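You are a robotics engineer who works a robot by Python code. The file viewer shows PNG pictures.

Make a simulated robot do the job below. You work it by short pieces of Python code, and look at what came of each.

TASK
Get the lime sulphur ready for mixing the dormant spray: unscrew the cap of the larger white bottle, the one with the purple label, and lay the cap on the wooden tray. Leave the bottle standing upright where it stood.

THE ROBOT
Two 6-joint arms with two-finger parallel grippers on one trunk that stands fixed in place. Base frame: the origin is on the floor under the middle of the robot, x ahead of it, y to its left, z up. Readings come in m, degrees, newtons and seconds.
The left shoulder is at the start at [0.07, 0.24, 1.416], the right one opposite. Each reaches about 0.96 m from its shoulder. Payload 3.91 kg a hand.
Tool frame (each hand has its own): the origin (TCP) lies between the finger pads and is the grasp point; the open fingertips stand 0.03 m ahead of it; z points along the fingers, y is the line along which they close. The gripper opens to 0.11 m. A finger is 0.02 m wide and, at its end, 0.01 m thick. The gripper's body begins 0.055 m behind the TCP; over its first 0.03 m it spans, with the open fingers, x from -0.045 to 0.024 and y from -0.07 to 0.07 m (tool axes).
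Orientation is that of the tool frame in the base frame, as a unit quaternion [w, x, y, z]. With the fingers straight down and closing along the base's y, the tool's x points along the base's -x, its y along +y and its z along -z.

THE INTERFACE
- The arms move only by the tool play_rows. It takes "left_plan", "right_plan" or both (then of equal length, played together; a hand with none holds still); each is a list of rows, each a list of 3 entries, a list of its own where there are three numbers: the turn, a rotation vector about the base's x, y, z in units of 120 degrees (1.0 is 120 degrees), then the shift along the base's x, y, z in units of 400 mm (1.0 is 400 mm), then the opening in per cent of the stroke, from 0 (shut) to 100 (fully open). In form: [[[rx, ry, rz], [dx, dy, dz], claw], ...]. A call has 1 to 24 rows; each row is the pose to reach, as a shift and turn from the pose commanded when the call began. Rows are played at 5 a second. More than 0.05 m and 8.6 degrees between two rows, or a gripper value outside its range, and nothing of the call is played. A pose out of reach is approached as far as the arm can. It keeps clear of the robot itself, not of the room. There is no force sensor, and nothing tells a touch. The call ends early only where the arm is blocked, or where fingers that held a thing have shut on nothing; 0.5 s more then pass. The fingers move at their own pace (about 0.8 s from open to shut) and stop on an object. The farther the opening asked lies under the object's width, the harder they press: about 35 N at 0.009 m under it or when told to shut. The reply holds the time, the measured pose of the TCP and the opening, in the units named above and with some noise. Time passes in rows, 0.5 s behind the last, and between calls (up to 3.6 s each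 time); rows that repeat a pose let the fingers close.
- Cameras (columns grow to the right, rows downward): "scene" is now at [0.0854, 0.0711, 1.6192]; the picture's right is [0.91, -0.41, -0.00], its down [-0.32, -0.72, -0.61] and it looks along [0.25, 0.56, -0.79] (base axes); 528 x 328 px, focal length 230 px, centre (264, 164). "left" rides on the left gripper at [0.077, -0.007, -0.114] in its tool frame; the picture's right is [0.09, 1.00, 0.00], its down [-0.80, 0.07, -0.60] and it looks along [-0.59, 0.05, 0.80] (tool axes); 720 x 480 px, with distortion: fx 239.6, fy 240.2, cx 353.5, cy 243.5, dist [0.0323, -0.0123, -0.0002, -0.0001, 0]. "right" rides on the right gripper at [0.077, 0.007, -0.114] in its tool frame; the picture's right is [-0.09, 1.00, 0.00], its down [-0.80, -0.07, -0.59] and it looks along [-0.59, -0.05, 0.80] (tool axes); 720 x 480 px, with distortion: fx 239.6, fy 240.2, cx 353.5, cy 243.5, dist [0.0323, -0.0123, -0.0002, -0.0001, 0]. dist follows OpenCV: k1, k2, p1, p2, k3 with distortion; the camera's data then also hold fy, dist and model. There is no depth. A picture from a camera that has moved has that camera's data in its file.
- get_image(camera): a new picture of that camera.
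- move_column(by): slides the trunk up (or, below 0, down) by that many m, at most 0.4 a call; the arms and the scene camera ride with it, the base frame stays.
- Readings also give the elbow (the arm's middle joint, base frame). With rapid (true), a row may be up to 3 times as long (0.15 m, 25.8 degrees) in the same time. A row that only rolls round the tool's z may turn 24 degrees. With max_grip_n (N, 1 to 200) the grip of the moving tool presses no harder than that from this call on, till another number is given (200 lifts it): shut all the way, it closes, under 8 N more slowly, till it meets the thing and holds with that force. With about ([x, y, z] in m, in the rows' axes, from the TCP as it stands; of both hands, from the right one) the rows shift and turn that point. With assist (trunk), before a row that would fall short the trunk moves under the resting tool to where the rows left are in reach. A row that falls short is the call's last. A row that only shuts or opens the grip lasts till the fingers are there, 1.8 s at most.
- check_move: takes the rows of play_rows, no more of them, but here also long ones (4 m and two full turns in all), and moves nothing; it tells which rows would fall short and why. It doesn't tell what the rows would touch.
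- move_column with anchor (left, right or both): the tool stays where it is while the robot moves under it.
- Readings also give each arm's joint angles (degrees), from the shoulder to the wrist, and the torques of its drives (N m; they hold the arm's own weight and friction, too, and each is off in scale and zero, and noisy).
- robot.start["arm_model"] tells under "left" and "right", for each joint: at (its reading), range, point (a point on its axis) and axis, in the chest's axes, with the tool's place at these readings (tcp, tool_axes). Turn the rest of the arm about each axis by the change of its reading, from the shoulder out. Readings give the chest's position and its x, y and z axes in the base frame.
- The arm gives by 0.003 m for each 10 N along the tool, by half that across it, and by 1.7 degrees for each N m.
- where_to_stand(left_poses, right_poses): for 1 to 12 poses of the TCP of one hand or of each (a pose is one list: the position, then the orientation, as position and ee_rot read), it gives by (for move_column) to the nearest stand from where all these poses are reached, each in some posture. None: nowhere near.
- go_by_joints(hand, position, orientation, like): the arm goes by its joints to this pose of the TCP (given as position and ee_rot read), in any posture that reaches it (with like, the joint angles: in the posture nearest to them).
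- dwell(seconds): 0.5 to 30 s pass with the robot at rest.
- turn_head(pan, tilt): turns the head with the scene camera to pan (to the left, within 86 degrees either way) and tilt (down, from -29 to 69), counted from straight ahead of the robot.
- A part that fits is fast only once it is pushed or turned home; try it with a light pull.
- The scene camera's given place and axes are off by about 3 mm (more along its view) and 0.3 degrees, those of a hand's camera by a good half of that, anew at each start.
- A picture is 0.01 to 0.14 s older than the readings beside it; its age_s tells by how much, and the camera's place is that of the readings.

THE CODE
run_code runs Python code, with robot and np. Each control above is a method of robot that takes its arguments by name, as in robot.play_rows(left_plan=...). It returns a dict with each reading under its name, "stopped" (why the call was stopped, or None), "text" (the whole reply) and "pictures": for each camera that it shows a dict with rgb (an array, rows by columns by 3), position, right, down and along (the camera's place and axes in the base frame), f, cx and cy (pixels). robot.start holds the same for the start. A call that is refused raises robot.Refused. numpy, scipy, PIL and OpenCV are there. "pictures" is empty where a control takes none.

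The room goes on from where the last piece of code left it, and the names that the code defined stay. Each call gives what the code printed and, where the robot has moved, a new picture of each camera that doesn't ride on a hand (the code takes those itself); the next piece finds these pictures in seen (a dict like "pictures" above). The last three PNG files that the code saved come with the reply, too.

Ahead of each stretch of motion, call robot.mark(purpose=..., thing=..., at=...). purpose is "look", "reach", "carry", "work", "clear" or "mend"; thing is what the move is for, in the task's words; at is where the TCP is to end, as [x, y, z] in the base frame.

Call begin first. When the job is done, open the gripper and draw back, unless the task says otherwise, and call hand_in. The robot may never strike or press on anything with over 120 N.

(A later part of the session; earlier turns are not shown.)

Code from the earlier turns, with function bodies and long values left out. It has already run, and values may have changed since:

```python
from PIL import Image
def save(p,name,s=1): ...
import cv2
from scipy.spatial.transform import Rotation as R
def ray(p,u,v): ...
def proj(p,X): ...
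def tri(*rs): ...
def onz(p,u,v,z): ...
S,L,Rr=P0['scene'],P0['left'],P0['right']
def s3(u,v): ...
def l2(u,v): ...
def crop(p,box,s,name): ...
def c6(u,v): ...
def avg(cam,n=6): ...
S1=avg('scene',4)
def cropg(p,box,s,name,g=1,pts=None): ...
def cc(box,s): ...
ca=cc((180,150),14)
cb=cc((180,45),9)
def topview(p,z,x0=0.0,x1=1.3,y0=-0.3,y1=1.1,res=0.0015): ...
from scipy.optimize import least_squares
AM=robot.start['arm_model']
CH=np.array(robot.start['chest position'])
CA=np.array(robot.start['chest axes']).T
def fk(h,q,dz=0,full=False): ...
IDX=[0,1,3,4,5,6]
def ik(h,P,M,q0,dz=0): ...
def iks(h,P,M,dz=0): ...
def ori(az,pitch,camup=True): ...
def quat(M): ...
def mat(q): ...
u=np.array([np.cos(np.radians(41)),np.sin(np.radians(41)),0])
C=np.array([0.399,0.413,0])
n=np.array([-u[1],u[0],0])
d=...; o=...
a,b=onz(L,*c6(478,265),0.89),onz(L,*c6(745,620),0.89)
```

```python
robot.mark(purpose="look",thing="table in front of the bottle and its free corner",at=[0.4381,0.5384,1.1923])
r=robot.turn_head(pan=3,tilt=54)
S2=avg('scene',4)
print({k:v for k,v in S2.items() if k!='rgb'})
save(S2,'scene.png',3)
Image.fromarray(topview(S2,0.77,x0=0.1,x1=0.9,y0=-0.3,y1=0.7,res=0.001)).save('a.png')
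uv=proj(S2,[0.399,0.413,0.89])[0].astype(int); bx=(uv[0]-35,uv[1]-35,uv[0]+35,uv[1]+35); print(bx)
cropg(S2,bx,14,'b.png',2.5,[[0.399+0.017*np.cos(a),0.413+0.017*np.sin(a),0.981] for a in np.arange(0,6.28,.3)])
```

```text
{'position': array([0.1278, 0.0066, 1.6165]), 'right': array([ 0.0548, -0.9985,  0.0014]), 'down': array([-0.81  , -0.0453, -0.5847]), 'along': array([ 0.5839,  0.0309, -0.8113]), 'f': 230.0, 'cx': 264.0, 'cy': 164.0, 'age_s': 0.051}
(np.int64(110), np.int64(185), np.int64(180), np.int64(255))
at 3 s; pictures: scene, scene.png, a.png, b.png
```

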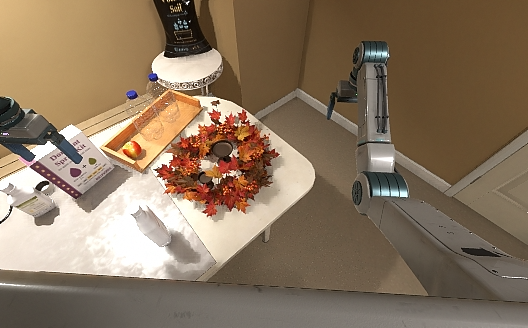

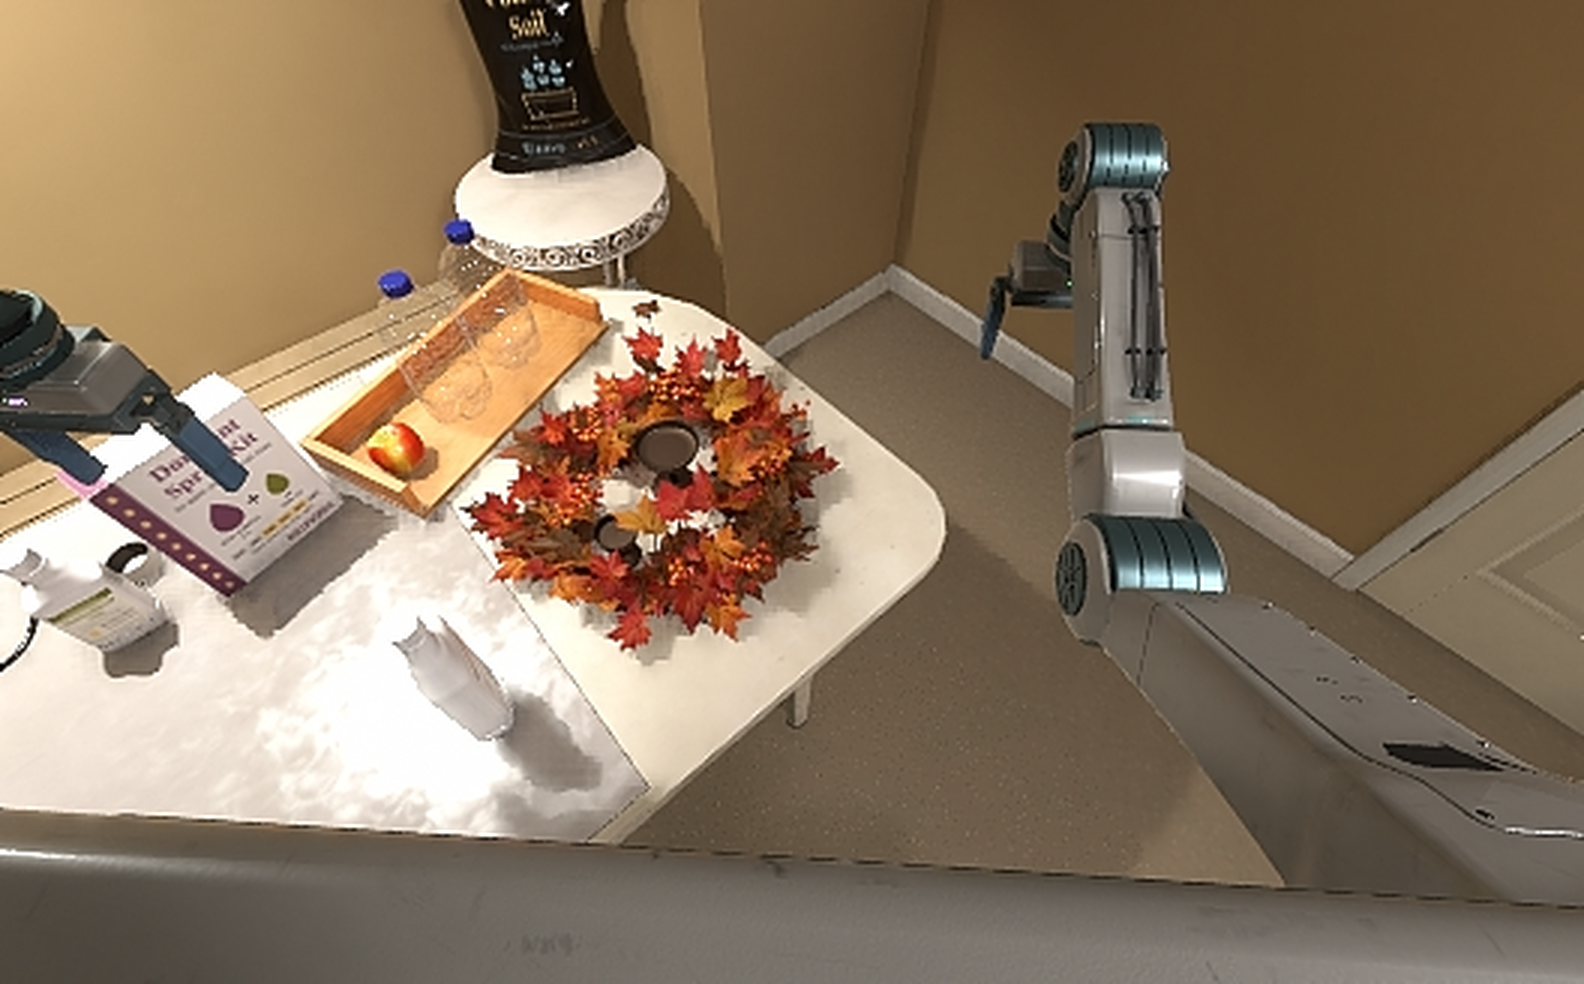

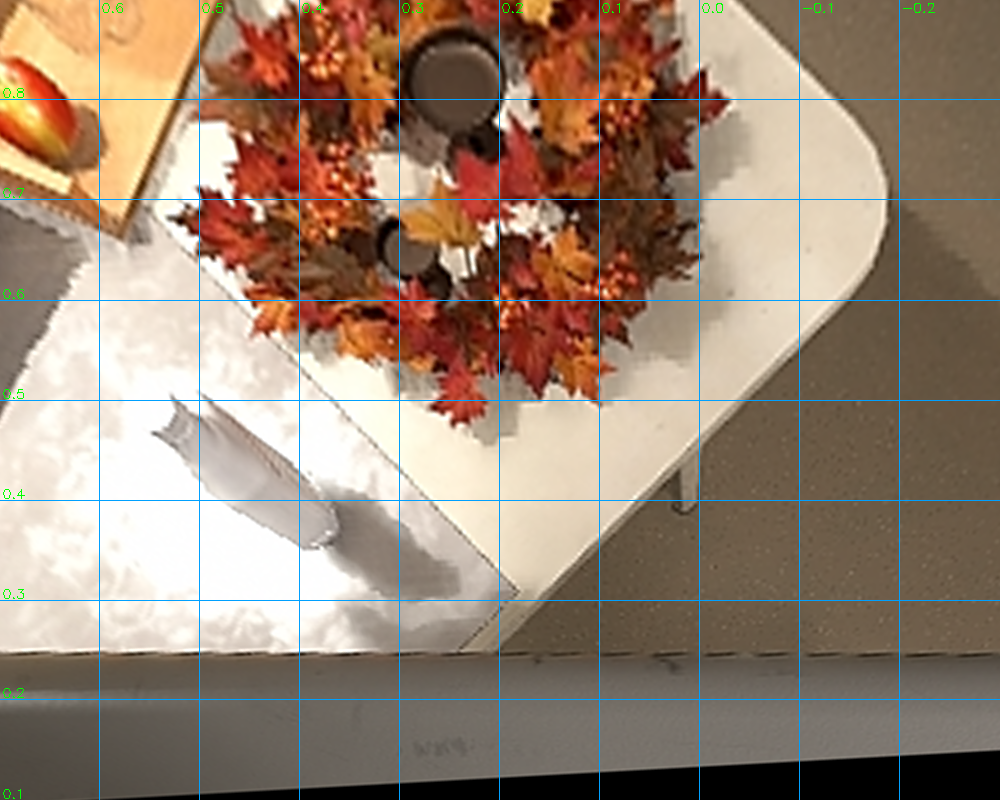

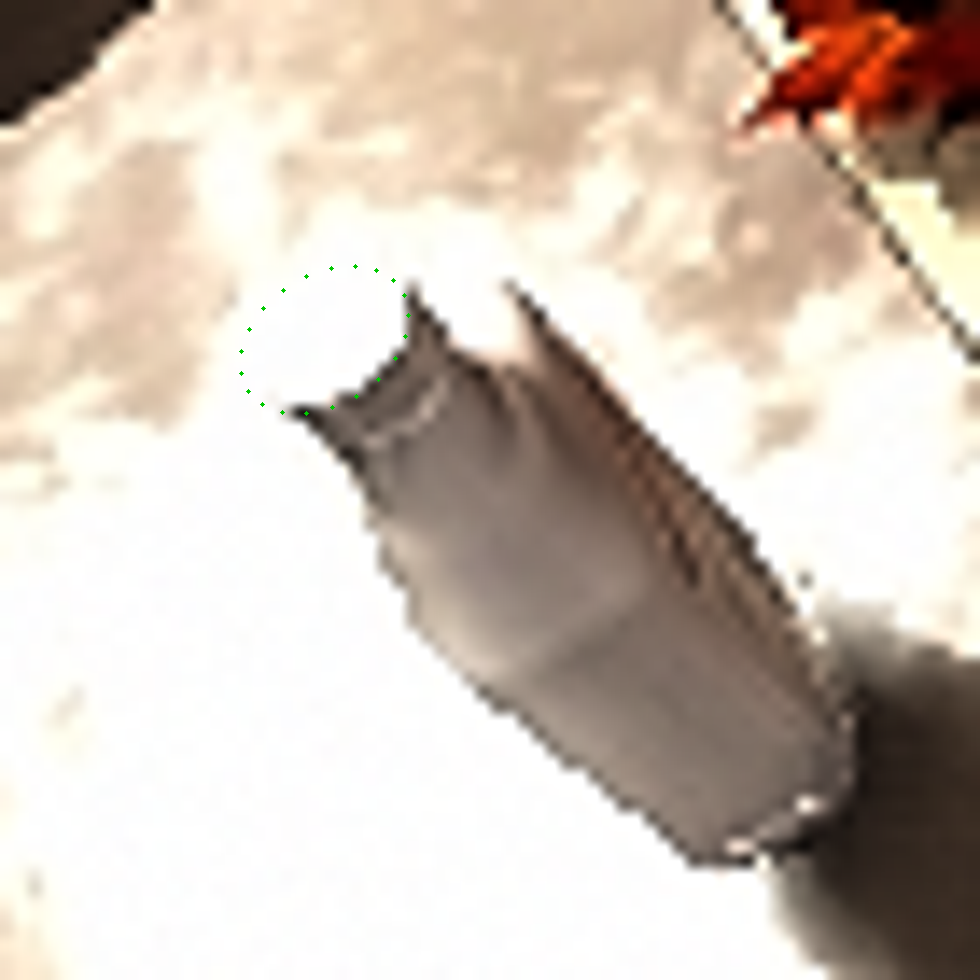

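```python
CMD={'left':[np.array([0.4382,0.5383,1.1924]),mat([-0.001,0,1,-0.001])],'right':[np.array([0.7253,-0.2396,1.1015]),mat([-0.001,0,1,-0.001])]}
def rows(h,path):
    P,M=CMD[h]
    return [[(np.degrees(R.from_matrix(m@M.T).as_rotvec())/120).tolist(),((np.array(p)-P)/0.4).tolist(),float(g)] for p,m,g in path]
def show(r,hs=('left','right')):
    print('t',r['t'],'stopped',r['stopped'],'chest',r['chest position'])
    for h in hs:
        print(h,r[h+'_position'],'err mm',((np.array(r[h+'_position'])-CMD[h][0])*1000).round(1),'deg',np.degrees(R.from_matrix(mat(r[h+'_ee_rot'])@CMD[h][1].T).as_rotvec()).round(2),'open',r[h+'_opening'],'\n  q',r[h+'_joint angles'],'tq',r[h+'_joint torques'])
    ex=[l for l in r['text'].split('\n') if not l.startswith(('t:','left_','right_','trunk','chest','head'))]
    if ex: print(ex)
def play(left=None,right=None,**kw):
    global LAST
    a={}
    if left: a['left_plan']=rows('left',left)
    if right: a['right_plan']=rows('right',right)
    r=robot.play_rows(**a,**kw); LAST=r
    if left: CMD['left']=[np.array(left[-1][0],float),left[-1][1]]
    if right: CMD['right']=[np.array(right[-1][0],float),right[-1][1]]
    show(r); return r
def check(left=None,right=None):
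    a={}
    if left: a['left_plan']=rows('left',left)
    if right: a['right_plan']=rows('right',right)
    print(robot.check_move(**a)['text'])
def sim(h,path,q,dz=0,prev=None,every=1):
    prev=prev or CMD[h]
    for i,(p,m,g) in enumerate(path):
        q,e=ik(h,np.array(p),m,q,dz); pts=fk(h,q,dz,True)[2]
        if i%every==0 or i==len(path)-1 or e>0.002: print(i,np.round(p,3),q,e,'step %.3f %.1f'%(np.linalg.norm(p-prev[0]),np.degrees(R.from_matrix(m@prev[1].T).magnitude())),'elb',pts[3].round(2),'wr',pts[5].round(2))
        prev=(p,m)
    return q
def bez(c,t):
    c=[np.array(x,float) for x in c]
    while len(c)>1: c=[a*(1-t)+b*t for a,b in zip(c[:-1],c[1:])]
    return c[0]
def ease(n,a=0.2,b=0.2):
    t=(np.arange(n)+.5)/n; v=np.minimum(1,np.minimum(t/a if a else 1,(1-t)/b if b else 1))*np.ones(n); return np.cumsum(v)/v.sum()
def uvec(az): return np.array([np.cos(np.radians(az)),np.sin(np.radians(az)),0])
Z=np.array([0,0,1.]); B0=np.array([0.399,0.413,0]); AZ0=41.5; PI=22
PRE=B0-0.105*uvec(AZ0)+0.895*Z
p1=[(bez([CMD['left'][0],[0.36,0.44,1.14],[0.28,0.31,1.02],PRE],t),ori(AZ0*t,90+(PI-90)*t,False),100) for t in ease(15)]
q=sim('left',p1,r['left_joint angles'])
check(left=p1)
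W=np.array([0.635,-0.07,0]); AZW=-32
G=B0-0.026*uvec(AZ0)+0.865*Z
def carry(n=24):
    out=[]
    for t in ease(n):
        c=bez([B0,[0.40,0.25,0],[0.36,0.0,0],W],t); az=AZ0+(AZW-AZ0)*min(1,t*1.25)
        out.append((c-0.026*uvec(az)+Z*(0.885+0.06*np.sin(np.pi*t)),ori(az,PI,False),0))
    return out
q=sim('left',carry(),q,prev=(G,ori(AZ0,PI,False)))
```

```text
0 [0.435 0.534 1.19 ] [ -0.3  83.4   0.  111.6  83.4 -91.3  22. ] 0.0 step 0.006 1.2 elb [0.09 0.65 1.37] wr [0.43 0.53 1.38]
1 [0.425 0.522 1.183] [ -7.   90.    0.  114.8  85.4 -81.8  27.5] 0.0384 step 0.017 3.3 elb [0.09 0.65 1.41] wr [0.42 0.52 1.37]
2 [0.409 0.5   1.17 ] [-10.   90.    0.  120.4  79.9 -78.5  37. ] 0.1003 step 0.030 5.5 elb [0.09 0.65 1.41] wr [0.41 0.49 1.36]
3 [0.39  0.474 1.151] [-15.1  90.    0.  128.   69.7 -74.4  50.7] 0.1425 step 0.037 6.6 elb [0.09 0.65 1.41] wr [0.38 0.44 1.33]
4 [0.372 0.449 1.131] [-22.6  90.    0.  135.5  54.9 -70.7  66.3] 0.1412 step 0.037 6.6 elb [0.09 0.65 1.41] wr [0.33 0.41 1.31]
5 [0.356 0.425 1.108] [-32.5  90.    0.  141.2  36.8 -67.8  81.9] 0.093 step 0.037 6.6 elb [0.09 0.65 1.4 ] wr [0.29 0.38 1.28]
6 [0.341 0.402 1.084] [-43.3  89.9   0.  144.   18.5 -65.3  95.5] 0.0096 step 0.036 6.6 elb [0.08 0.65 1.4 ] wr [0.25 0.37 1.25]
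7 [0.329 0.382 1.058] [-34.6  50.4   0.  144.    7.1 -77.5  63.3] 0.0251 step 0.035 6.6 elb [-0.06  0.56  1.19] wr [0.23 0.34 1.21]
8 [0.319 0.364 1.03 ] [-36.6  30.3   0.  142.8  -8.4 -73.5  51.8] 0.0 step 0.034 6.6 elb [-0.13  0.45  1.12] wr [0.2  0.31 1.17]
9 [0.313 0.351 1.002] [-39.   15.7   0.  138.5 -21.3 -62.6  47.2] 0.0 step 0.032 6.6 elb [-0.16  0.35  1.1 ] wr [0.19 0.28 1.13]
10 [0.31  0.342 0.972] [-40.4   6.    0.  132.4 -33.8 -51.3  50.2] 0.0 step 0.031 6.6 elb [-0.18  0.28  1.09] wr [0.18 0.26 1.08]
11 [0.311 0.338 0.942] [-40.    0.3   0.  125.1 -48.7 -42.8  60.7] 0.0 step 0.031 6.6 elb [-0.18  0.24  1.09] wr [0.18 0.24 1.04]
12 [0.315 0.339 0.916] [-38.4  -1.9   0.  118.2 -63.  -39.4  73.8] 0.0 step 0.026 5.5 elb [-0.17  0.23  1.08] wr [0.18 0.23 1.  ]
13 [0.319 0.342 0.9  ] [-36.8  -2.5   0.  113.7 -71.7 -39.   82.5] 0.0 step 0.016 3.3 elb [-0.16  0.22  1.08] wr [0.19 0.23 0.97]
14 [0.32  0.343 0.895] [-36.2  -2.6   0.  112.1 -74.5 -39.2  85.4] 0.0 step 0.006 1.1 elb [-0.16  0.22  1.07] wr [0.19 0.23 0.97]
left hand would fall short: row 2, 3, 4, 5, 6, 7, 8, 9, 10, 11, 12, 13, 14, 15 (row 2: the arm can't take that pose from this posture; short by 0.017 m and 3.0 degrees; another posture of the arm reaches the last pose; with assist the robot looks for a place from which the rows are in reach)
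0 [0.379 0.393 0.886] [-27.9   6.7   0.  106.9 -63.5 -42.4  82.3] 0.0 step 0.021 0.5 elb [-0.1   0.29  1.05] wr [0.25 0.28 0.96]
1 [0.379 0.386 0.889] [-28.4   6.1   0.  107.7 -63.4 -41.1  81.1] 0.0 step 0.008 1.5 elb [-0.11  0.28  1.05] wr [0.24 0.27 0.96]
2 [0.378 0.373 0.894] [-29.4   5.    0.  109.1 -63.3 -38.8  78.9] 0.0 step 0.014 2.5 elb [-0.11  0.28  1.05] wr [0.24 0.27 0.97]
3 [0.377 0.354 0.901] [-30.6   3.3   0.  110.9 -62.7 -35.4  75.4] 0.0 step 0.020 3.5 elb [-0.12  0.26  1.05] wr [0.23 0.26 0.97]
4 [0.375 0.33  0.91 ] [-32.1   0.9   0.  113.  -61.2 -31.   70.1] 0.0 step 0.026 4.5 elb [-0.13  0.25  1.06] wr [0.22 0.24 0.98]
5 [0.374 0.303 0.918] [-33.5  -1.9   0.  115.  -58.2 -26.2  62.9] 0.0 step 0.028 4.8 elb [-0.14  0.23  1.06] wr [0.21 0.23 0.99]
6 [0.373 0.276 0.926] [-34.7  -4.9   0.  116.6 -52.5 -21.6  53. ] 0.0 step 0.028 4.8 elb [-0.15  0.2   1.07] wr [0.21 0.22 1.  ]
7 [0.373 0.248 0.933] [-35.6  -8.1   0.  117.8 -42.4 -17.4  38.7] 0.0 step 0.028 4.8 elb [-0.15  0.18  1.07] wr [0.2 0.2 1. ]
8 [0.374 0.22  0.938] [-36.2 -11.3   0.  118.6 -26.  -14.6  18. ] 0.0 step 0.028 4.8 elb [-0.15  0.16  1.08] wr [0.2  0.19 1.01]
9 [0.377 0.193 0.942] [-36.4 -14.4   0.  118.9  -4.6 -13.9  -7.5] 0.0 step 0.028 4.8 elb [-0.15  0.14  1.08] wr [0.2  0.18 1.01]
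10 [0.382 0.165 0.944] [-36.1 -17.3   0.  118.7  14.5 -15.5 -30.6] 0.0 step 0.028 4.8 elb [-0.14  0.12  1.09] wr [0.21 0.16 1.02]
11 [0.388 0.139 0.945] [-35.3 -19.8   0.  118.   26.8 -18.8 -46.7] 0.0 step 0.028 4.8 elb [-0.14  0.1   1.09] wr [0.21 0.15 1.02]
12 [0.397 0.113 0.944] [-33.9 -21.9   0.  116.7  33.5 -22.6 -56.8] 0.0 step 0.028 4.8 elb [-0.13  0.09  1.09] wr [0.22 0.14 1.02]
13 [0.409 0.087 0.942] [-31.6 -23.    0.  114.9  37.2 -26.6 -63.1] 0.0067 step 0.028 4.8 elb [-0.11  0.08  1.08] wr [0.24 0.13 1.01]
14 [0.424 0.064 0.938] [-28.6 -23.    0.  112.2  39.7 -30.5 -67.1] 0.022 step 0.028 4.8 elb [-0.09  0.08  1.07] wr [0.26 0.13 1.01]
15 [0.442 0.041 0.933] [-24.9 -23.    0.  109.   40.8 -34.  -69.6] 0.0272 step 0.029 4.8 elb [-0.07  0.08  1.06] wr [0.28 0.12 1.  ]
16 [0.464 0.02  0.926] [-20.6 -23.    0.  105.   40.9 -36.9 -71.1] 0.0208 step 0.031 4.8 elb [-0.04  0.08  1.06] wr [0.31 0.11 0.99]
17 [0.489 0.    0.918] [-15.9 -23.    0.  100.2  40.6 -38.4 -71.9] 0.0137 step 0.033 3.6 elb [-0.01  0.08  1.05] wr [0.34 0.1  0.99]
18 [ 0.518 -0.018  0.91 ] [-11.2 -23.    0.   94.2  40.8 -36.4 -72.1] 0.0319 step 0.035 0.0 elb [0.02 0.08 1.04] wr [0.37 0.08 0.98]
19 [ 0.548 -0.034  0.901] [ -6.3 -23.    0.   87.9  40.4 -33.9 -71.6] 0.0327 step 0.035 0.0 elb [0.05 0.08 1.04] wr [0.4  0.07 0.97]
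20 [ 0.575 -0.045  0.894] [ -2.1 -23.    0.   82.5  39.6 -31.3 -70.7] 0.0215 step 0.030 0.0 elb [0.08 0.08 1.04] wr [0.43 0.05 0.96]
21 [ 0.595 -0.051  0.889] [  1.1 -23.    0.   78.2  38.7 -29.1 -69.7] 0.0067 step 0.022 0.0 elb [0.1  0.08 1.04] wr [0.45 0.04 0.96]
22 [ 0.609 -0.055  0.886] [  3.2 -22.8   0.   75.5  38.6 -27.8 -69.2] 0.0 step 0.014 0.0 elb [0.11 0.08 1.04] wr [0.46 0.04 0.96]
23 [ 0.613 -0.056  0.885] [  3.9 -22.7   0.   74.4  38.8 -27.4 -69.2] 0.0 step 0.005 0.0 elb [0.12 0.08 1.04] wr [0.46 0.04 0.96]
at 3 s; pictures: scene
```

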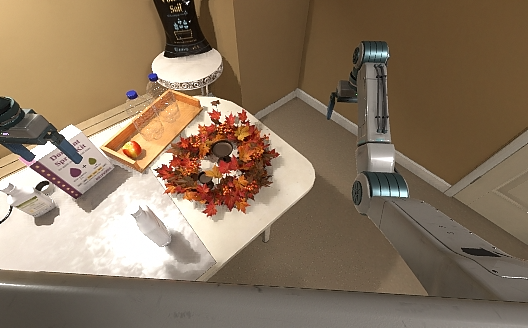

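```python
def boxpts(lo,hi,d=0.01):
    g=[np.linspace(a,b,max(2,int((b-a)/d)+1)) for a,b in zip(lo,hi)]
    return np.stack(np.meshgrid(*g),-1).reshape(-1,3)
def hand(op=0.11):
    o=op/2
    return np.vstack([boxpts([-.01,o,-.055],[.01,o+.012,.03]),boxpts([-.01,-o-.012,-.055],[.01,-o,.03]),boxpts([-.045,-.072,-.125],[.026,.072,-.055]),boxpts([.05,-.028,-.145],[.103,.028,-.095]),boxpts([-.04,-.04,-.2],[.04,.04,-.125],.02)])
def dbox(X,c,az,half):
    u=uvec(az); n=np.cross(Z,u); Y=np.abs(np.stack([(X-c)@u,(X-c)@n,(X-c)@Z],1))-half
    return (np.linalg.norm(np.maximum(Y,0),axis=1)+np.minimum(Y.max(1),0)).min()
def dbottle(X,B=B0,az=AZ0): return min(dbox(X,B+0.845*Z,az,[.056,.026,.075]),dbox(X,B+0.93*Z,az,[.04,.024,.015]),dbox(X,B+0.95*Z,az,[.018,.018,.033]))
H=hand()
q0=np.array(r['left_joint angles']); qP=ik('left',PRE,ori(AZ0,PI,False),[-36,-3,0,112,-74,-39,85])[0]
for via in [(q0+qP)/2, [-25,35,0,130,10,-80,45],[-25,30,0,135,15,-85,35],[-28,30,0,130,10,-80,35]]:
    qs=[bez([q0,via,qP],t) for t in ease(17)]
    path=[(*fk('left',q),100) for q in qs]
    print(via,[round(dbottle(H@m.T+p),3) for p,m,g in path])
def jpath(h,ctrl,n,end,g,dz=0,a=.2,b=.2):
    ts=ease(n,a,b); p0,m0=fk(h,ctrl[0],dz); p1,m1=fk(h,ctrl[-1],dz)
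    e0=CMD[h][0]-p0; r0=R.from_matrix(CMD[h][1]@m0.T).as_rotvec(); e1=end[0]-p1; r1=R.from_matrix(end[1]@m1.T).as_rotvec()
    out=[]
    for t in ts:
        p,m=fk(h,bez(ctrl,t),dz); out.append((p+e0*(1-t)+e1*t,R.from_rotvec(r0*(1-t)+r1*t).as_matrix()@m,g))
    return out
p1=jpath('left',[q0,[-25,30,0,135,15,-85,35],qP],18,(PRE,ori(AZ0,PI,False)),100)
q=sim('left',p1,q0); check(left=p1)
W=np.array([0.635,-0.068,0]); AZW=-35
def carry(n=24):
    out=[]
    for t in ease(n):
        c=bez([B0,[0.41,0.27,0],[0.45,0.04,0],W],t); az=AZ0+(AZW-AZ0)*(1-(1-t)**1.7)
        out.append((c-0.026*uvec(az)+Z*(0.885+0.06*np.sin(np.pi*t)),ori(az,PI,False),0))
    return out
cp=carry()
q=sim('left',cp,q,prev=(G,ori(AZ0,PI,False)))
check(left=p1[1::2]+[(G,ori(AZ0,PI,False),100)]+cp[1::2])
```

```text
[-17.55  39.95   0.   111.55   4.45 -66.45  53.15] [np.float64(0.178), np.float64(0.158), np.float64(0.13), np.float64(0.103), np.float64(0.092), np.float64(0.072), np.float64(0.039), np.float64(0.013), np.float64(-0.01), np.float64(-0.017), np.float64(-0.015), np.float64(-0.006), np.float64(0.005), np.float64(0.014), np.float64(0.022), np.float64(0.03), np.float64(0.034)]
[-25, 35, 0, 130, 10, -80, 45] [np.float64(0.176), np.float64(0.15), np.float64(0.11), np.float64(0.063), np.float64(0.026), np.float64(0.012), np.float64(0.003), np.float64(0.006), np.float64(0.005), np.float64(0.004), np.float64(0.002), np.float64(0.0), np.float64(0.001), np.float64(0.008), np.float64(0.018), np.float64(0.029), np.float64(0.034)]
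[-25, 30, 0, 135, 15, -85, 35] [np.float64(0.175), np.float64(0.148), np.float64(0.106), np.float64(0.058), np.float64(0.02), np.float64(0.01), np.float64(0.017), np.float64(0.02), np.float64(0.019), np.float64(0.018), np.float64(0.013), np.float64(0.009), np.float64(0.006), np.float64(0.01), np.float64(0.019), np.float64(0.029), np.float64(0.034)]
[-28, 30, 0, 130, 10, -80, 35] [np.float64(0.175), np.float64(0.146), np.float64(0.102), np.float64(0.049), np.float64(0.006), np.float64(-0.003), np.float64(-0.0), np.float64(0.003), np.float64(0.003), np.float64(0.002), np.float64(0.0), np.float64(-0.001), np.float64(0.0), np.float64(0.008), np.float64(0.018), np.float64(0.029), np.float64(0.034)]
0 [0.438 0.535 1.184] [  3.7  77.6   0.  110.6  79.6 -97.7  20.1] 0.0 step 0.009 0.3 elb [0.1  0.64 1.33] wr [0.44 0.54 1.37]
1 [0.436 0.526 1.161] [  1.5  75.4   0.  111.9  76.2 -96.2  20.9] 0.0 step 0.025 0.9 elb [0.09 0.64 1.31] wr [0.43 0.52 1.35]
2 [0.433 0.511 1.126] [ -1.6  71.4   0.  114.   70.2 -94.1  22.5] 0.0 step 0.039 1.8 elb [0.09 0.63 1.28] wr [0.42 0.51 1.32]
3 [0.428 0.49  1.083] [ -5.4  65.4   0.  116.5  61.2 -91.5  25.1] 0.0 step 0.048 3.6 elb [0.07 0.61 1.24] wr [0.41 0.48 1.27]
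4 [0.423 0.47  1.046] [ -8.9  59.2   0.  118.7  51.5 -88.7  28.1] 0.0 step 0.043 4.9 elb [0.06 0.59 1.21] wr [0.39 0.46 1.23]
5 [0.417 0.452 1.016] [-12.2  52.9   0.  120.4  41.5 -85.8  31.5] 0.0 step 0.036 6.0 elb [0.04 0.57 1.17] wr [0.37 0.44 1.2 ]
6 [0.412 0.437 0.991] [-15.3  46.8   0.  121.7  31.3 -82.7  35.3] 0.0 step 0.029 6.9 elb [0.02 0.54 1.14] wr [0.35 0.41 1.17]
7 [0.406 0.426 0.972] [-18.2  40.8   0.  122.6  20.7 -79.4  39.4] 0.0 step 0.023 7.6 elb [-0.01  0.51  1.11] wr [0.33 0.39 1.14]
8 [0.399 0.419 0.957] [-20.9  34.9   0.  122.9   9.9 -75.7  43.8] 0.0 step 0.018 8.0 elb [-0.03  0.47  1.09] wr [0.31 0.37 1.12]
9 [0.39  0.414 0.945] [-23.5  29.2   0.  122.9  -1.1 -71.8  48.6] 0.0 step 0.016 8.1 elb [-0.05  0.44  1.08] wr [0.29 0.35 1.1 ]
10 [0.379 0.411 0.935] [-25.9  23.6   0.  122.3 -12.4 -67.5  53.6] 0.0 step 0.014 7.9 elb [-0.08  0.4   1.07] wr [0.28 0.33 1.08]
11 [0.367 0.407 0.928] [-28.2  18.2   0.  121.3 -23.8 -62.8  59. ] 0.0 step 0.014 7.3 elb [-0.1   0.37  1.06] wr [0.26 0.31 1.05]
12 [0.355 0.401 0.922] [-30.3  13.    0.  119.9 -35.5 -57.8  64.7] 0.0 step 0.015 6.6 elb [-0.11  0.33  1.06] wr [0.24 0.3  1.03]
13 [0.343 0.39  0.916] [-32.3   8.    0.  118.  -47.4 -52.4  70.7] 0.0 step 0.017 5.6 elb [-0.13  0.3   1.06] wr [0.23 0.28 1.01]
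14 [0.332 0.374 0.909] [-34.1   3.2   0.  115.7 -59.1 -46.9  76.9] 0.0 step 0.021 4.6 elb [-0.14  0.26  1.07] wr [0.21 0.26 0.99]
15 [0.325 0.359 0.902] [-35.3  -0.    0.  113.8 -67.6 -42.7  81.6] 0.0 step 0.018 3.0 elb [-0.15  0.24  1.07] wr [0.2  0.24 0.98]
16 [0.322 0.348 0.897] [-36.   -2.    0.  112.6 -72.8 -40.1  84.4] 0.0 step 0.013 1.8 elb [-0.15  0.23  1.07] wr [0.19 0.23 0.97]
17 [0.32  0.343 0.895] [-36.2  -2.6   0.  112.1 -74.5 -39.2  85.4] 0.0 step 0.005 0.6 elb [-0.16  0.22  1.07] wr [0.19 0.23 0.97]
every row is in reach
0 [0.379 0.394 0.886] [-27.9   6.8   0.  106.9 -63.4 -42.3  82.3] 0.0 step 0.021 0.7 elb [-0.1   0.29  1.05] wr [0.25 0.28 0.96]
1 [0.379 0.387 0.889] [-28.6   6.7   0.  107.7 -62.9 -40.5  81. ] 0.0 step 0.007 2.1 elb [-0.11  0.29  1.05] wr [0.24 0.28 0.96]
2 [0.38  0.376 0.894] [-29.6   6.4   0.  109.1 -62.  -37.5  78.6] 0.0 step 0.012 3.4 elb [-0.11  0.29  1.05] wr [0.24 0.27 0.97]
3 [0.38  0.361 0.901] [-30.9   6.    0.  110.8 -60.  -33.5  74.6] 0.0 step 0.017 4.7 elb [-0.12  0.28  1.06] wr [0.23 0.27 0.97]
4 [0.382 0.34  0.91 ] [-32.1   5.2   0.  112.9 -56.1 -28.6  68. ] 0.0 step 0.023 5.8 elb [-0.13  0.28  1.06] wr [0.22 0.27 0.98]
5 [0.384 0.316 0.918] [-32.9   4.1   0.  114.7 -49.5 -24.   58.4] 0.0 step 0.025 6.0 elb [-0.14  0.27  1.06] wr [0.22 0.26 0.99]
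6 [0.388 0.292 0.926] [-33.3   2.7   0.  116.1 -39.1 -20.2  44.9] 0.0 step 0.026 5.7 elb [-0.14  0.26  1.06] wr [0.22 0.25 1.  ]
7 [0.393 0.267 0.933] [-33.1   0.9   0.  117.1 -24.2 -17.8  26.9] 0.0 step 0.026 5.5 elb [-0.14  0.25  1.06] wr [0.22 0.24 1.  ]
8 [0.399 0.242 0.938] [-32.5  -1.1   0.  117.7  -6.7 -17.3   6.2] 0.0 step 0.027 5.2 elb [-0.13  0.23  1.06] wr [0.22 0.23 1.01]
9 [0.407 0.216 0.942] [-31.5  -3.5   0.  117.8   9.1 -18.7 -13. ] 0.0 step 0.027 4.9 elb [-0.13  0.21  1.06] wr [0.23 0.22 1.01]
10 [0.416 0.19  0.944] [-30.1  -6.1   0.  117.4  20.6 -21.5 -28. ] 0.0 step 0.028 4.6 elb [-0.12  0.2   1.05] wr [0.24 0.21 1.02]
11 [0.426 0.165 0.945] [-28.3  -8.7   0.  116.5  28.  -24.8 -38.9] 0.0 step 0.028 4.3 elb [-0.1   0.18  1.05] wr [0.25 0.2  1.02]
12 [0.438 0.139 0.944] [-26.2 -11.3   0.  114.9  32.5 -28.2 -46.9] 0.0 step 0.028 4.0 elb [-0.09  0.16  1.05] wr [0.27 0.19 1.02]
13 [0.452 0.113 0.942] [-23.9 -13.8   0.  112.7  35.1 -31.3 -52.9] 0.0 step 0.029 3.7 elb [-0.07  0.14  1.04] wr [0.28 0.17 1.01]
14 [0.467 0.088 0.938] [-21.2 -16.    0.  109.9  36.5 -33.7 -57.4] 0.0 step 0.030 3.4 elb [-0.05  0.13  1.04] wr [0.3  0.16 1.01]
15 [0.484 0.064 0.933] [-18.2 -17.8   0.  106.5  37.3 -35.5 -61. ] 0.0 step 0.030 3.0 elb [-0.03  0.11  1.04] wr [0.32 0.14 1.  ]
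16 [0.502 0.04  0.926] [-15.  -19.3   0.  102.4  37.7 -36.5 -63.7] 0.0 step 0.031 2.7 elb [-0.01  0.1   1.04] wr [0.35 0.12 1.  ]
17 [0.523 0.018 0.918] [-11.4 -20.4   0.   97.6  38.1 -36.7 -65.9] 0.0 step 0.032 2.3 elb [0.01 0.1  1.03] wr [0.37 0.11 0.99]
18 [ 0.546 -0.004  0.91 ] [ -7.4 -21.    0.   92.2  38.5 -36.1 -67.6] 0.0 step 0.032 1.9 elb [0.04 0.09 1.03] wr [0.4  0.09 0.98]
19 [ 0.568 -0.023  0.901] [ -3.4 -21.4   0.   86.4  39.2 -34.8 -69. ] 0.0 step 0.031 1.4 elb [0.07 0.09 1.03] wr [0.42 0.07 0.97]
20 [ 0.588 -0.037  0.894] [ -0.1 -21.4   0.   81.5  40.  -33.3 -70. ] 0.0 step 0.025 0.7 elb [0.09 0.09 1.03] wr [0.44 0.06 0.97]
21 [ 0.602 -0.046  0.889] [  2.5 -21.4   0.   77.6  40.7 -31.9 -70.8] 0.0 step 0.018 0.3 elb [0.11 0.09 1.04] wr [0.46 0.06 0.96]
22 [ 0.611 -0.051  0.886] [  4.1 -21.4   0.   75.2  41.3 -30.9 -71.3] 0.0 step 0.011 0.1 elb [0.12 0.09 1.04] wr [0.47 0.05 0.96]
23 [ 0.614 -0.053  0.885] [  4.6 -21.4   0.   74.4  41.5 -30.5 -71.4] 0.0 step 0.004 0.0 elb [0.12 0.09 1.04] wr [0.47 0.05 0.96]
left hand would fall short: row 17, 18, 19, 20, 21, 22 (row 17: the arm would meet the robot's body; short by 0.026 m and 4.0 degrees; no clear posture reaches the last pose from here; it does with the tool turned by [-19.0, -13.0, -20.0] degrees about the base axes; with assist the robot looks for a place from which the rows are in reach)
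at 3 s; pictures: scene
```

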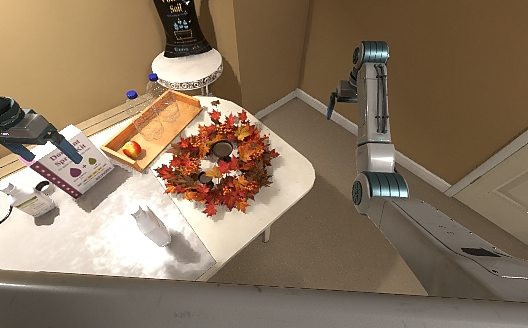

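```python
import re
def chk(left=None,right=None):
    a={}
    if left: a['left_plan']=rows('left',left)
    if right: a['right_plan']=rows('right',right)
    return robot.check_move(**a)['text']
qr0=np.array(r['right_joint angles'])
for h,qs in (('left',q0),('right',qr0)):
    for j1 in ([-25,-10,0,10,20,30,40] if h=='left' else [15,25,35]):
        qa=np.array([j1,0,0,75,30 if h=='left' else -10,-60 if h=='left' else -100,0.])
        js=list(range(-7,-24,-2))
        path=[(*fk(h,qs+(qa-qs)*t),100) for t in np.linspace(0,1,9)[1:]]+[(*fk(h,qa+[0,j,0,0,0,0,0]),100) for j in js]
        t=chk(**{h:path}); m=re.search(r'\(row (\d+): ([^;]*); short by ([\d.]+)',t)
        print(h,j1,(js[int(m[1])-9] if int(m[1])>8 else 'early '+m[1],m[2],m[3]) if m else t)
```

```text
left -25 (-13, "the arm would meet the robot's body", '0.015')
left -10 (-13, "the arm would meet the robot's body", '0.005')
left 0 (-15, "the arm would meet the robot's body", '0.027')
left 10 (-13, "the arm would meet the robot's body", '0.006')
left 20 (-13, "the arm would meet the robot's body", '0.014')
left 30 (-15, "the arm would meet the robot's body", '0.006')
left 40 (-19, "the arm would meet the robot's body", '0.012')
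right 15 (-13, "the arm would meet the robot's body", '0.006')
right 25 (-15, "the arm would meet the robot's body", '0.025')
right 35 (-19, "the arm would meet the robot's body", '0.026')
at 3 s; pictures: scene
```

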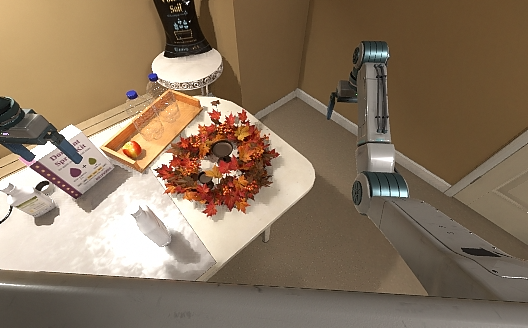

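```python
from scipy.optimize import minimize
Hs=H[::2]
def opt_path(h,qa,qb,clear,dz=0,n=22,x0=None,mg=0.04):
    qa,qb=np.array(qa,float),np.array(qb,float)
    def ctrl(x):
        a=qa+(qb-qa)/3;b=qa+(qb-qa)*2/3;a[IDX]+=x[:6]*10;b[IDX]+=x[6:]*10;return [qa,a,b,qb]
    def cost(x):
        c=ctrl(x);qs=np.array([bez(c,t) for t in np.linspace(0,1,n)]);ps=[fk(h,q,dz) for q in qs]
        Pp=np.array([p for p,m in ps]);Ms=np.array([m for p,m in ps])
        J=n*(np.diff(Pp,axis=0)**2).sum()+0.01*n*(np.diff(Ms,axis=0)**2).sum()+1e-4*(x**2).sum()
        J+=200*sum(max(0,mg-clear(Hs@m.T+p))**2 for p,m in ps)
        J+=1e-2*((np.maximum(0,qs[:,3]-138)**2).sum()+(np.maximum(0,-6-qs[:,1])**2).sum()+(np.maximum(0,-110-qs[:,5])**2).sum()+(np.maximum(0,qs[:,1]-max(qa[1],qb[1]))**2).sum())
        return J
    s=minimize(cost,np.zeros(12) if x0 is None else x0,method='L-BFGS-B',options=dict(maxiter=35))
    return ctrl(s.x),s.fun
c1,f=opt_path('left',q0,qP,dbottle,x0=np.array([-1,-1,2,0,0,0,-2,-2,2.5,-1,0,0.]))
print(np.array(c1).round(0),f)
p1=jpath('left',c1,19,(PRE,ori(AZ0,PI,False)),100)
q=sim('left',p1,q0); print([float(round(dbottle(H@m.T+p),3)) for p,m,g in p1]); check(left=p1)
W=np.array([0.705,-0.07,0]); AZW=-66; LIFT=0.085
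def carry(n=24):
    out=[]
    for t in ease(n,.15,.2):
        c=bez([B0,B0+[0.005,-0.01,0.14],[0.46,0.2,0.14],[0.60,0.0,0.12],W+LIFT*Z],t); az=AZ0+(AZW-AZ0)*float(bez([0,0,0.7,0.95,1],t))
        out.append((c-0.026*uvec(az)+Z*0.865,ori(az,PI,False),0))
    return out
cp=carry()
q=sim('left',cp,q,prev=(G,ori(AZ0,PI,False)))
check(left=p1[::2]+[(G,ori(AZ0,PI,False),100)]+cp[1::2])
for z in (1.075,1.13):
    pr=[(W+z*Z,ori(a,90,False),100) for a in (0,80,160,80,0,-80,-160)]
    sim('right',pr,qr0); check(right=pr)
```

```text
[0.1  0.64 1.33] wr [0.44 0.53 1.38]
1 [0.431 0.534 1.181] [  2.7  77.4   0.  113.6  74.7 -99.4  23.2] 0.0 step 0.011 3.9 elb [0.09 0.64 1.33] wr [0.43 0.52 1.37]
2 [0.424 0.527 1.166] [  0.1  75.8   0.  117.7  67.3 -99.6  27. ] 0.0 step 0.018 5.6 elb [0.09 0.64 1.32] wr [0.42 0.49 1.35]
3 [0.419 0.512 1.142] [ -3.8  72.6   0.  122.6  56.8 -98.3  31.5] 0.0 step 0.028 6.7 elb [0.08 0.63 1.29] wr [0.4  0.46 1.32]
4 [0.416 0.492 1.115] [ -8.3  68.    0.  127.   45.3 -95.3  35.7] 0.0 step 0.034 7.2 elb [0.07 0.62 1.26] wr [0.37 0.43 1.29]
5 [0.412 0.468 1.09 ] [-13.   62.2   0.  130.4  33.8 -90.9  39. ] 0.0 step 0.035 7.7 elb [0.05 0.6  1.22] wr [0.35 0.41 1.26]
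6 [0.407 0.445 1.068] [-17.8  55.6   0.  133.   22.3 -85.5  41.6] 0.0 step 0.032 8.1 elb [0.02 0.58 1.19] wr [0.32 0.39 1.23]
7 [0.399 0.424 1.051] [-22.6  48.4   0.  134.6  10.8 -79.3  43.8] 0.0 step 0.028 8.1 elb [-0.02  0.55  1.16] wr [0.29 0.37 1.2 ]
8 [0.388 0.408 1.037] [-27.2  40.9   0.  135.4  -0.4 -72.5  45.8] 0.0 step 0.024 7.6 elb [-0.05  0.51  1.13] wr [0.27 0.35 1.17]
9 [0.374 0.396 1.025] [-31.4  33.4   0.  135.3 -11.4 -65.6  47.7] 0.0 step 0.022 6.7 elb [-0.09  0.47  1.11] wr [0.24 0.33 1.15]
10 [0.358 0.387 1.014] [-35.1  26.    0.  134.4 -22.  -58.7  49.9] 0.0 step 0.022 5.7 elb [-0.13  0.42  1.1 ] wr [0.22 0.32 1.12]
11 [0.342 0.379 1.   ] [-38.1  18.9   0.  132.7 -32.1 -52.3  52.7] 0.0 step 0.023 4.7 elb [-0.15  0.37  1.1 ] wr [0.2 0.3 1.1]
12 [0.326 0.37  0.984] [-40.3  12.5   0.  130.2 -41.7 -46.6  56.3] 0.0 step 0.024 3.7 elb [-0.17  0.33  1.1 ] wr [0.18 0.28 1.07]
13 [0.314 0.361 0.965] [-41.4   6.9   0.  126.9 -50.8 -42.1  61. ] 0.0 step 0.025 2.8 elb [-0.18  0.29  1.1 ] wr [0.17 0.27 1.05]
14 [0.308 0.351 0.943] [-41.3   2.4   0.  122.9 -59.2 -39.1  67.1] 0.0 step 0.025 2.6 elb [-0.19  0.26  1.09] wr [0.17 0.25 1.02]
15 [0.308 0.344 0.921] [-39.9  -0.6   0.  118.5 -66.3 -37.9  74.1] 0.0 step 0.023 3.1 elb [-0.18  0.24  1.09] wr [0.17 0.24 1.  ]
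16 [0.313 0.342 0.906] [-38.1  -2.    0.  115.1 -71.  -38.2  80. ] 0.0 step 0.016 3.0 elb [-0.17  0.23  1.08] wr [0.18 0.23 0.98]
17 [0.318 0.343 0.898] [-36.7  -2.5   0.  112.9 -73.7 -38.9  84. ] 0.0 step 0.010 2.3 elb [-0.16  0.22  1.08] wr [0.19 0.23 0.97]
18 [0.32  0.343 0.895] [-36.2  -2.6   0.  112.1 -74.5 -39.2  85.4] 0.0 step 0.003 0.8 elb [-0.16  0.22  1.07] wr [0.19 0.23 0.97]
[0.18, 0.167, 0.145, 0.114, 0.084, 0.058, 0.043, 0.036, 0.036, 0.038, 0.039, 0.039, 0.038, 0.037, 0.038, 0.038, 0.037, 0.035, 0.034]
every row is in reach
0 [0.38  0.395 0.869] [-27.1   6.5   0.  103.6 -66.1 -41.7  85.8] 0.0 step 0.004 0.0 elb [-0.1   0.29  1.04] wr [0.25 0.28 0.94]
1 [0.38  0.394 0.88 ] [-27.5   6.6   0.  105.7 -64.3 -42.2  83.4] 0.0 step 0.011 0.3 elb [-0.1   0.29  1.05] wr [0.25 0.28 0.95]
2 [0.382 0.389 0.897] [-28.3   6.7   0.  108.9 -61.6 -42.2  79.6] 0.0 step 0.018 1.3 elb [-0.11  0.29  1.05] wr [0.25 0.28 0.97]
3 [0.384 0.38  0.918] [-29.4   6.9   0.  112.8 -57.8 -40.8  74. ] 0.0 step 0.023 3.3 elb [-0.11  0.29  1.05] wr [0.24 0.27 0.99]
4 [0.389 0.366 0.936] [-30.4   7.1   0.  116.1 -53.  -38.   67.4] 0.0 step 0.023 4.9 elb [-0.12  0.29  1.05] wr [0.24 0.27 1.01]
5 [0.395 0.348 0.951] [-31.1   7.3   0.  118.8 -46.6 -34.3  59.3] 0.0 step 0.024 6.1 elb [-0.12  0.29  1.06] wr [0.24 0.27 1.02]
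6 [0.403 0.328 0.962] [-31.2   7.6   0.  120.8 -37.6 -30.5  48.6] 0.0 step 0.025 7.0 elb [-0.12  0.29  1.06] wr [0.24 0.27 1.03]
7 [0.412 0.305 0.972] [-30.7   7.8   0.  122.  -24.8 -27.3  34.2] 0.0 step 0.027 7.6 elb [-0.12  0.3   1.06] wr [0.24 0.27 1.04]
8 [0.425 0.28  0.979] [-29.2   7.7   0.  122.4  -8.2 -25.9  16.2] 0.0 step 0.029 8.0 elb [-0.11  0.29  1.05] wr [0.25 0.27 1.05]
9 [0.439 0.254 0.984] [-26.9   7.3   0.  122.    9.5 -26.9  -3.2] 0.0 step 0.031 8.2 elb [-0.1   0.29  1.04] wr [0.26 0.27 1.05]
10 [0.455 0.226 0.987] [-23.6   6.3   0.  120.7  24.7 -30.6 -20.3] 0.0 step 0.033 8.1 elb [-0.07  0.28  1.03] wr [0.28 0.27 1.06]
11 [0.474 0.197 0.988] [-19.7   4.7   0.  118.5  35.5 -36.  -33.4] 0.0 step 0.034 7.9 elb [-0.05  0.27  1.02] wr [0.31 0.26 1.06]
12 [0.494 0.167 0.988] [-15.2   2.6   0.  115.4  42.6 -42.2 -43.1] 0.0 step 0.036 7.5 elb [-0.02  0.26  1.02] wr [0.34 0.25 1.06]
13 [0.516 0.137 0.987] [-10.4   0.1   0.  111.4  46.9 -48.3 -50.5] 0.0 step 0.037 7.0 elb [0.02 0.24 1.01] wr [0.37 0.24 1.06]
14 [0.538 0.108 0.984] [ -5.4  -2.4   0.  106.6  49.4 -53.7 -56.3] 0.0 step 0.037 6.4 elb [0.05 0.22 1.01] wr [0.41 0.23 1.06]
15 [0.562 0.079 0.981] [ -0.4  -4.7   0.  100.9  50.8 -58.  -61.2] 0.0 step 0.037 5.7 elb [0.09 0.21 1.01] wr [0.44 0.21 1.05]
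16 [0.586 0.051 0.977] [  4.5  -6.8   0.   94.6  51.7 -61.1 -65.4] 0.0 step 0.037 5.0 elb [0.12 0.19 1.01] wr [0.48 0.19 1.05]
17 [0.61  0.025 0.972] [  9.4  -8.6   0.   87.7  52.3 -62.9 -69.2] 0.0 step 0.036 4.2 elb [0.16 0.18 1.02] wr [0.52 0.17 1.04]
18 [0.635 0.002 0.967] [ 14.2  -9.9   0.   80.2  53.  -63.6 -72.7] 0.0 step 0.034 3.4 elb [0.19 0.17 1.03] wr [0.55 0.16 1.04]
19 [ 0.657 -0.018  0.961] [ 18.7 -10.9   0.   72.9  53.9 -63.2 -76. ] 0.0 step 0.030 2.5 elb [0.22 0.16 1.04] wr [0.58 0.14 1.03]
20 [ 0.674 -0.032  0.956] [ 22.1 -11.4   0.   66.9  54.8 -62.4 -78.5] 0.0 step 0.022 1.5 elb [0.24 0.16 1.05] wr [0.6  0.13 1.03]
21 [ 0.685 -0.04   0.953] [ 24.6 -11.6   0.   62.5  55.6 -61.5 -80.3] 0.0 step 0.015 0.8 elb [0.26 0.16 1.06] wr [0.61 0.12 1.02]
22 [ 0.692 -0.045  0.951] [ 26.1 -11.8   0.   59.8  56.2 -60.9 -81.5] 0.0 step 0.009 0.4 elb [0.26 0.16 1.06] wr [0.62 0.12 1.02]
23 [ 0.694 -0.046  0.95 ] [ 26.6 -11.8   0.   58.9  56.4 -60.7 -81.9] 0.0 step 0.003 0.1 elb [0.27 0.16 1.07] wr [0.62 0.11 1.02]
every row is in reach
0 [ 0.705 -0.07   1.075] [  45.8  -16.9    0.    64.1  -12.5 -110.7    7.8] 0.0 step 0.173 0.2 elb [ 0.37 -0.12  1.16] wr [ 0.7  -0.07  1.27]
1 [ 0.705 -0.07   1.075] [  45.8  -16.9    0.    64.1  -12.5 -110.7  -72.2] 0.0 step 0.000 80.0 elb [ 0.37 -0.12  1.16] wr [ 0.7  -0.07  1.27]
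2 [ 0.705 -0.07   1.075] [  45.8  -16.9    0.    64.1  -12.5 -110.6 -152.2] 0.0 step 0.000 80.0 elb [ 0.37 -0.12  1.16] wr [ 0.7  -0.07  1.27]
3 [ 0.705 -0.07   1.075] [  45.8  -16.9    0.    64.1  -12.5 -110.7  -72.2] 0.0 step 0.000 80.0 elb [ 0.37 -0.12  1.16] wr [ 0.7  -0.07  1.27]
4 [ 0.705 -0.07   1.075] [  45.8  -16.9    0.    64.1  -12.5 -110.7    7.8] 0.0 step 0.000 80.0 elb [ 0.37 -0.12  1.16] wr [ 0.7  -0.07  1.27]
5 [ 0.705 -0.07   1.075] [  45.8  -16.9    0.    64.1  -12.5 -110.7   87.8] 0.0 step 0.000 80.0 elb [ 0.37 -0.12  1.16] wr [ 0.7  -0.07  1.27]
6 [ 0.705 -0.07   1.075] [  45.8  -16.9    0.    64.1  -12.5 -110.7  167.8] 0.0 step 0.000 80.0 elb [ 0.37 -0.12  1.16] wr [ 0.7  -0.07  1.27]
every row is in reach
0 [ 0.705 -0.07   1.13 ] [  48.7  -17.6    0.    67.1  -13.2 -115.     7.4] 0.0404 step 0.173 0.2 elb [ 0.38 -0.12  1.17] wr [ 0.7  -0.07  1.32]
1 [ 0.705 -0.07   1.13 ] [  48.7  -17.6    0.    67.1  -13.2 -115.   -72.6] 0.0403 step 0.000 80.0 elb [ 0.38 -0.12  1.17] wr [ 0.7  -0.07  1.32]
2 [ 0.705 -0.07   1.13 ] [  48.7  -17.6    0.    67.1  -13.1 -115.  -152.6] 0.0402 step 0.000 80.0 elb [ 0.38 -0.12  1.17] wr [ 0.7  -0.07  1.32]
3 [ 0.705 -0.07   1.13 ] [  48.7  -17.6    0.    67.1  -13.2 -115.   -72.6] 0.0403 step 0.000 80.0 elb [ 0.38 -0.12  1.17] wr [ 0.7  -0.07  1.32]
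4 [ 0.705 -0.07   1.13 ] [  48.7  -17.6    0.    67.1  -13.2 -115.     7.4] 0.0404 step 0.000 80.0 elb [ 0.38 -0.12  1.17] wr [ 0.7  -0.07  1.32]
5 [ 0.705 -0.07   1.13 ] [  48.7  -17.6    0.    67.1  -13.2 -115.    87.4] 0.0404 step 0.000 80.0 elb [ 0.38 -0.12  1.17] wr [ 0.7  -0.07  1.32]
6 [ 0.705 -0.07   1.13 ] [  48.7  -17.6    0.    67.1  -13.2 -115.   167.4] 0.0402 step 0.000 80.0 elb [ 0.38 -0.12  1.17] wr [ 0.7  -0.07  1.32]
right hand would fall short: row 1, 2, 3, 4, 5, 6, 7 (row 1: joint 5 at its end (1 is at the shoulder); short by 0.163 m and 0.0 degrees; no clear posture reaches the last pose from here; it does with the tool turned by [14.0, -6.0, 0.0] degrees about the base axes; with assist the robot looks for a place from which the rows are in reach)
at 3 s; pictures: scene
```

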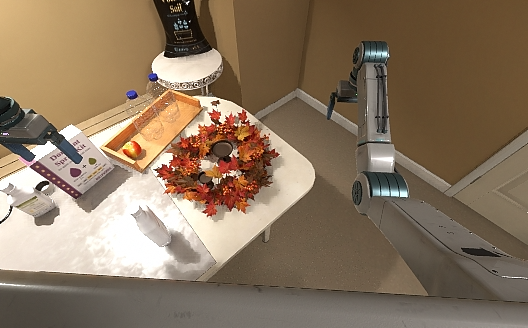

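```python
robot.mark(purpose="reach",thing="larger white bottle with the purple label",at=G.tolist())
r=play(left=p1)
L2=avg('left',2); save(L2,'left.png',2)
S3=avg('scene',2); save(S3,'scene.png',3)
```

```text
t 7.7 stopped None chest [0.0024, 0.0012, 1.4153]
left [0.3171, 0.3428, 0.8939] err mm [-3.3 -0.6 -1.1] deg [ 0.22 -0.21 -0.02] open 0.1103 
  q [-37.0, -2.6, 0.0, 112.4, -75.7, -39.0, 86.7] tq [-7.01, 1.17, -0.28, 8.46, -0.78, -0.07, 0.08]
right [0.7248, -0.2405, 1.1019] err mm [-0.5 -0.9  0.4] deg [0. 0. 0.] open 0.11 
  q [48.1, 0.0, 0.0, 67.5, -0.1, -115.4, 0.0] tq [36.56, 3.04, 0.32, 5.88, 0.73, -0.19, -0.08]
["left joints allow a turn about the tool's z of: [260.0, -80.0]"]
at 8 s; pictures: scene, left.png, scene.png
```

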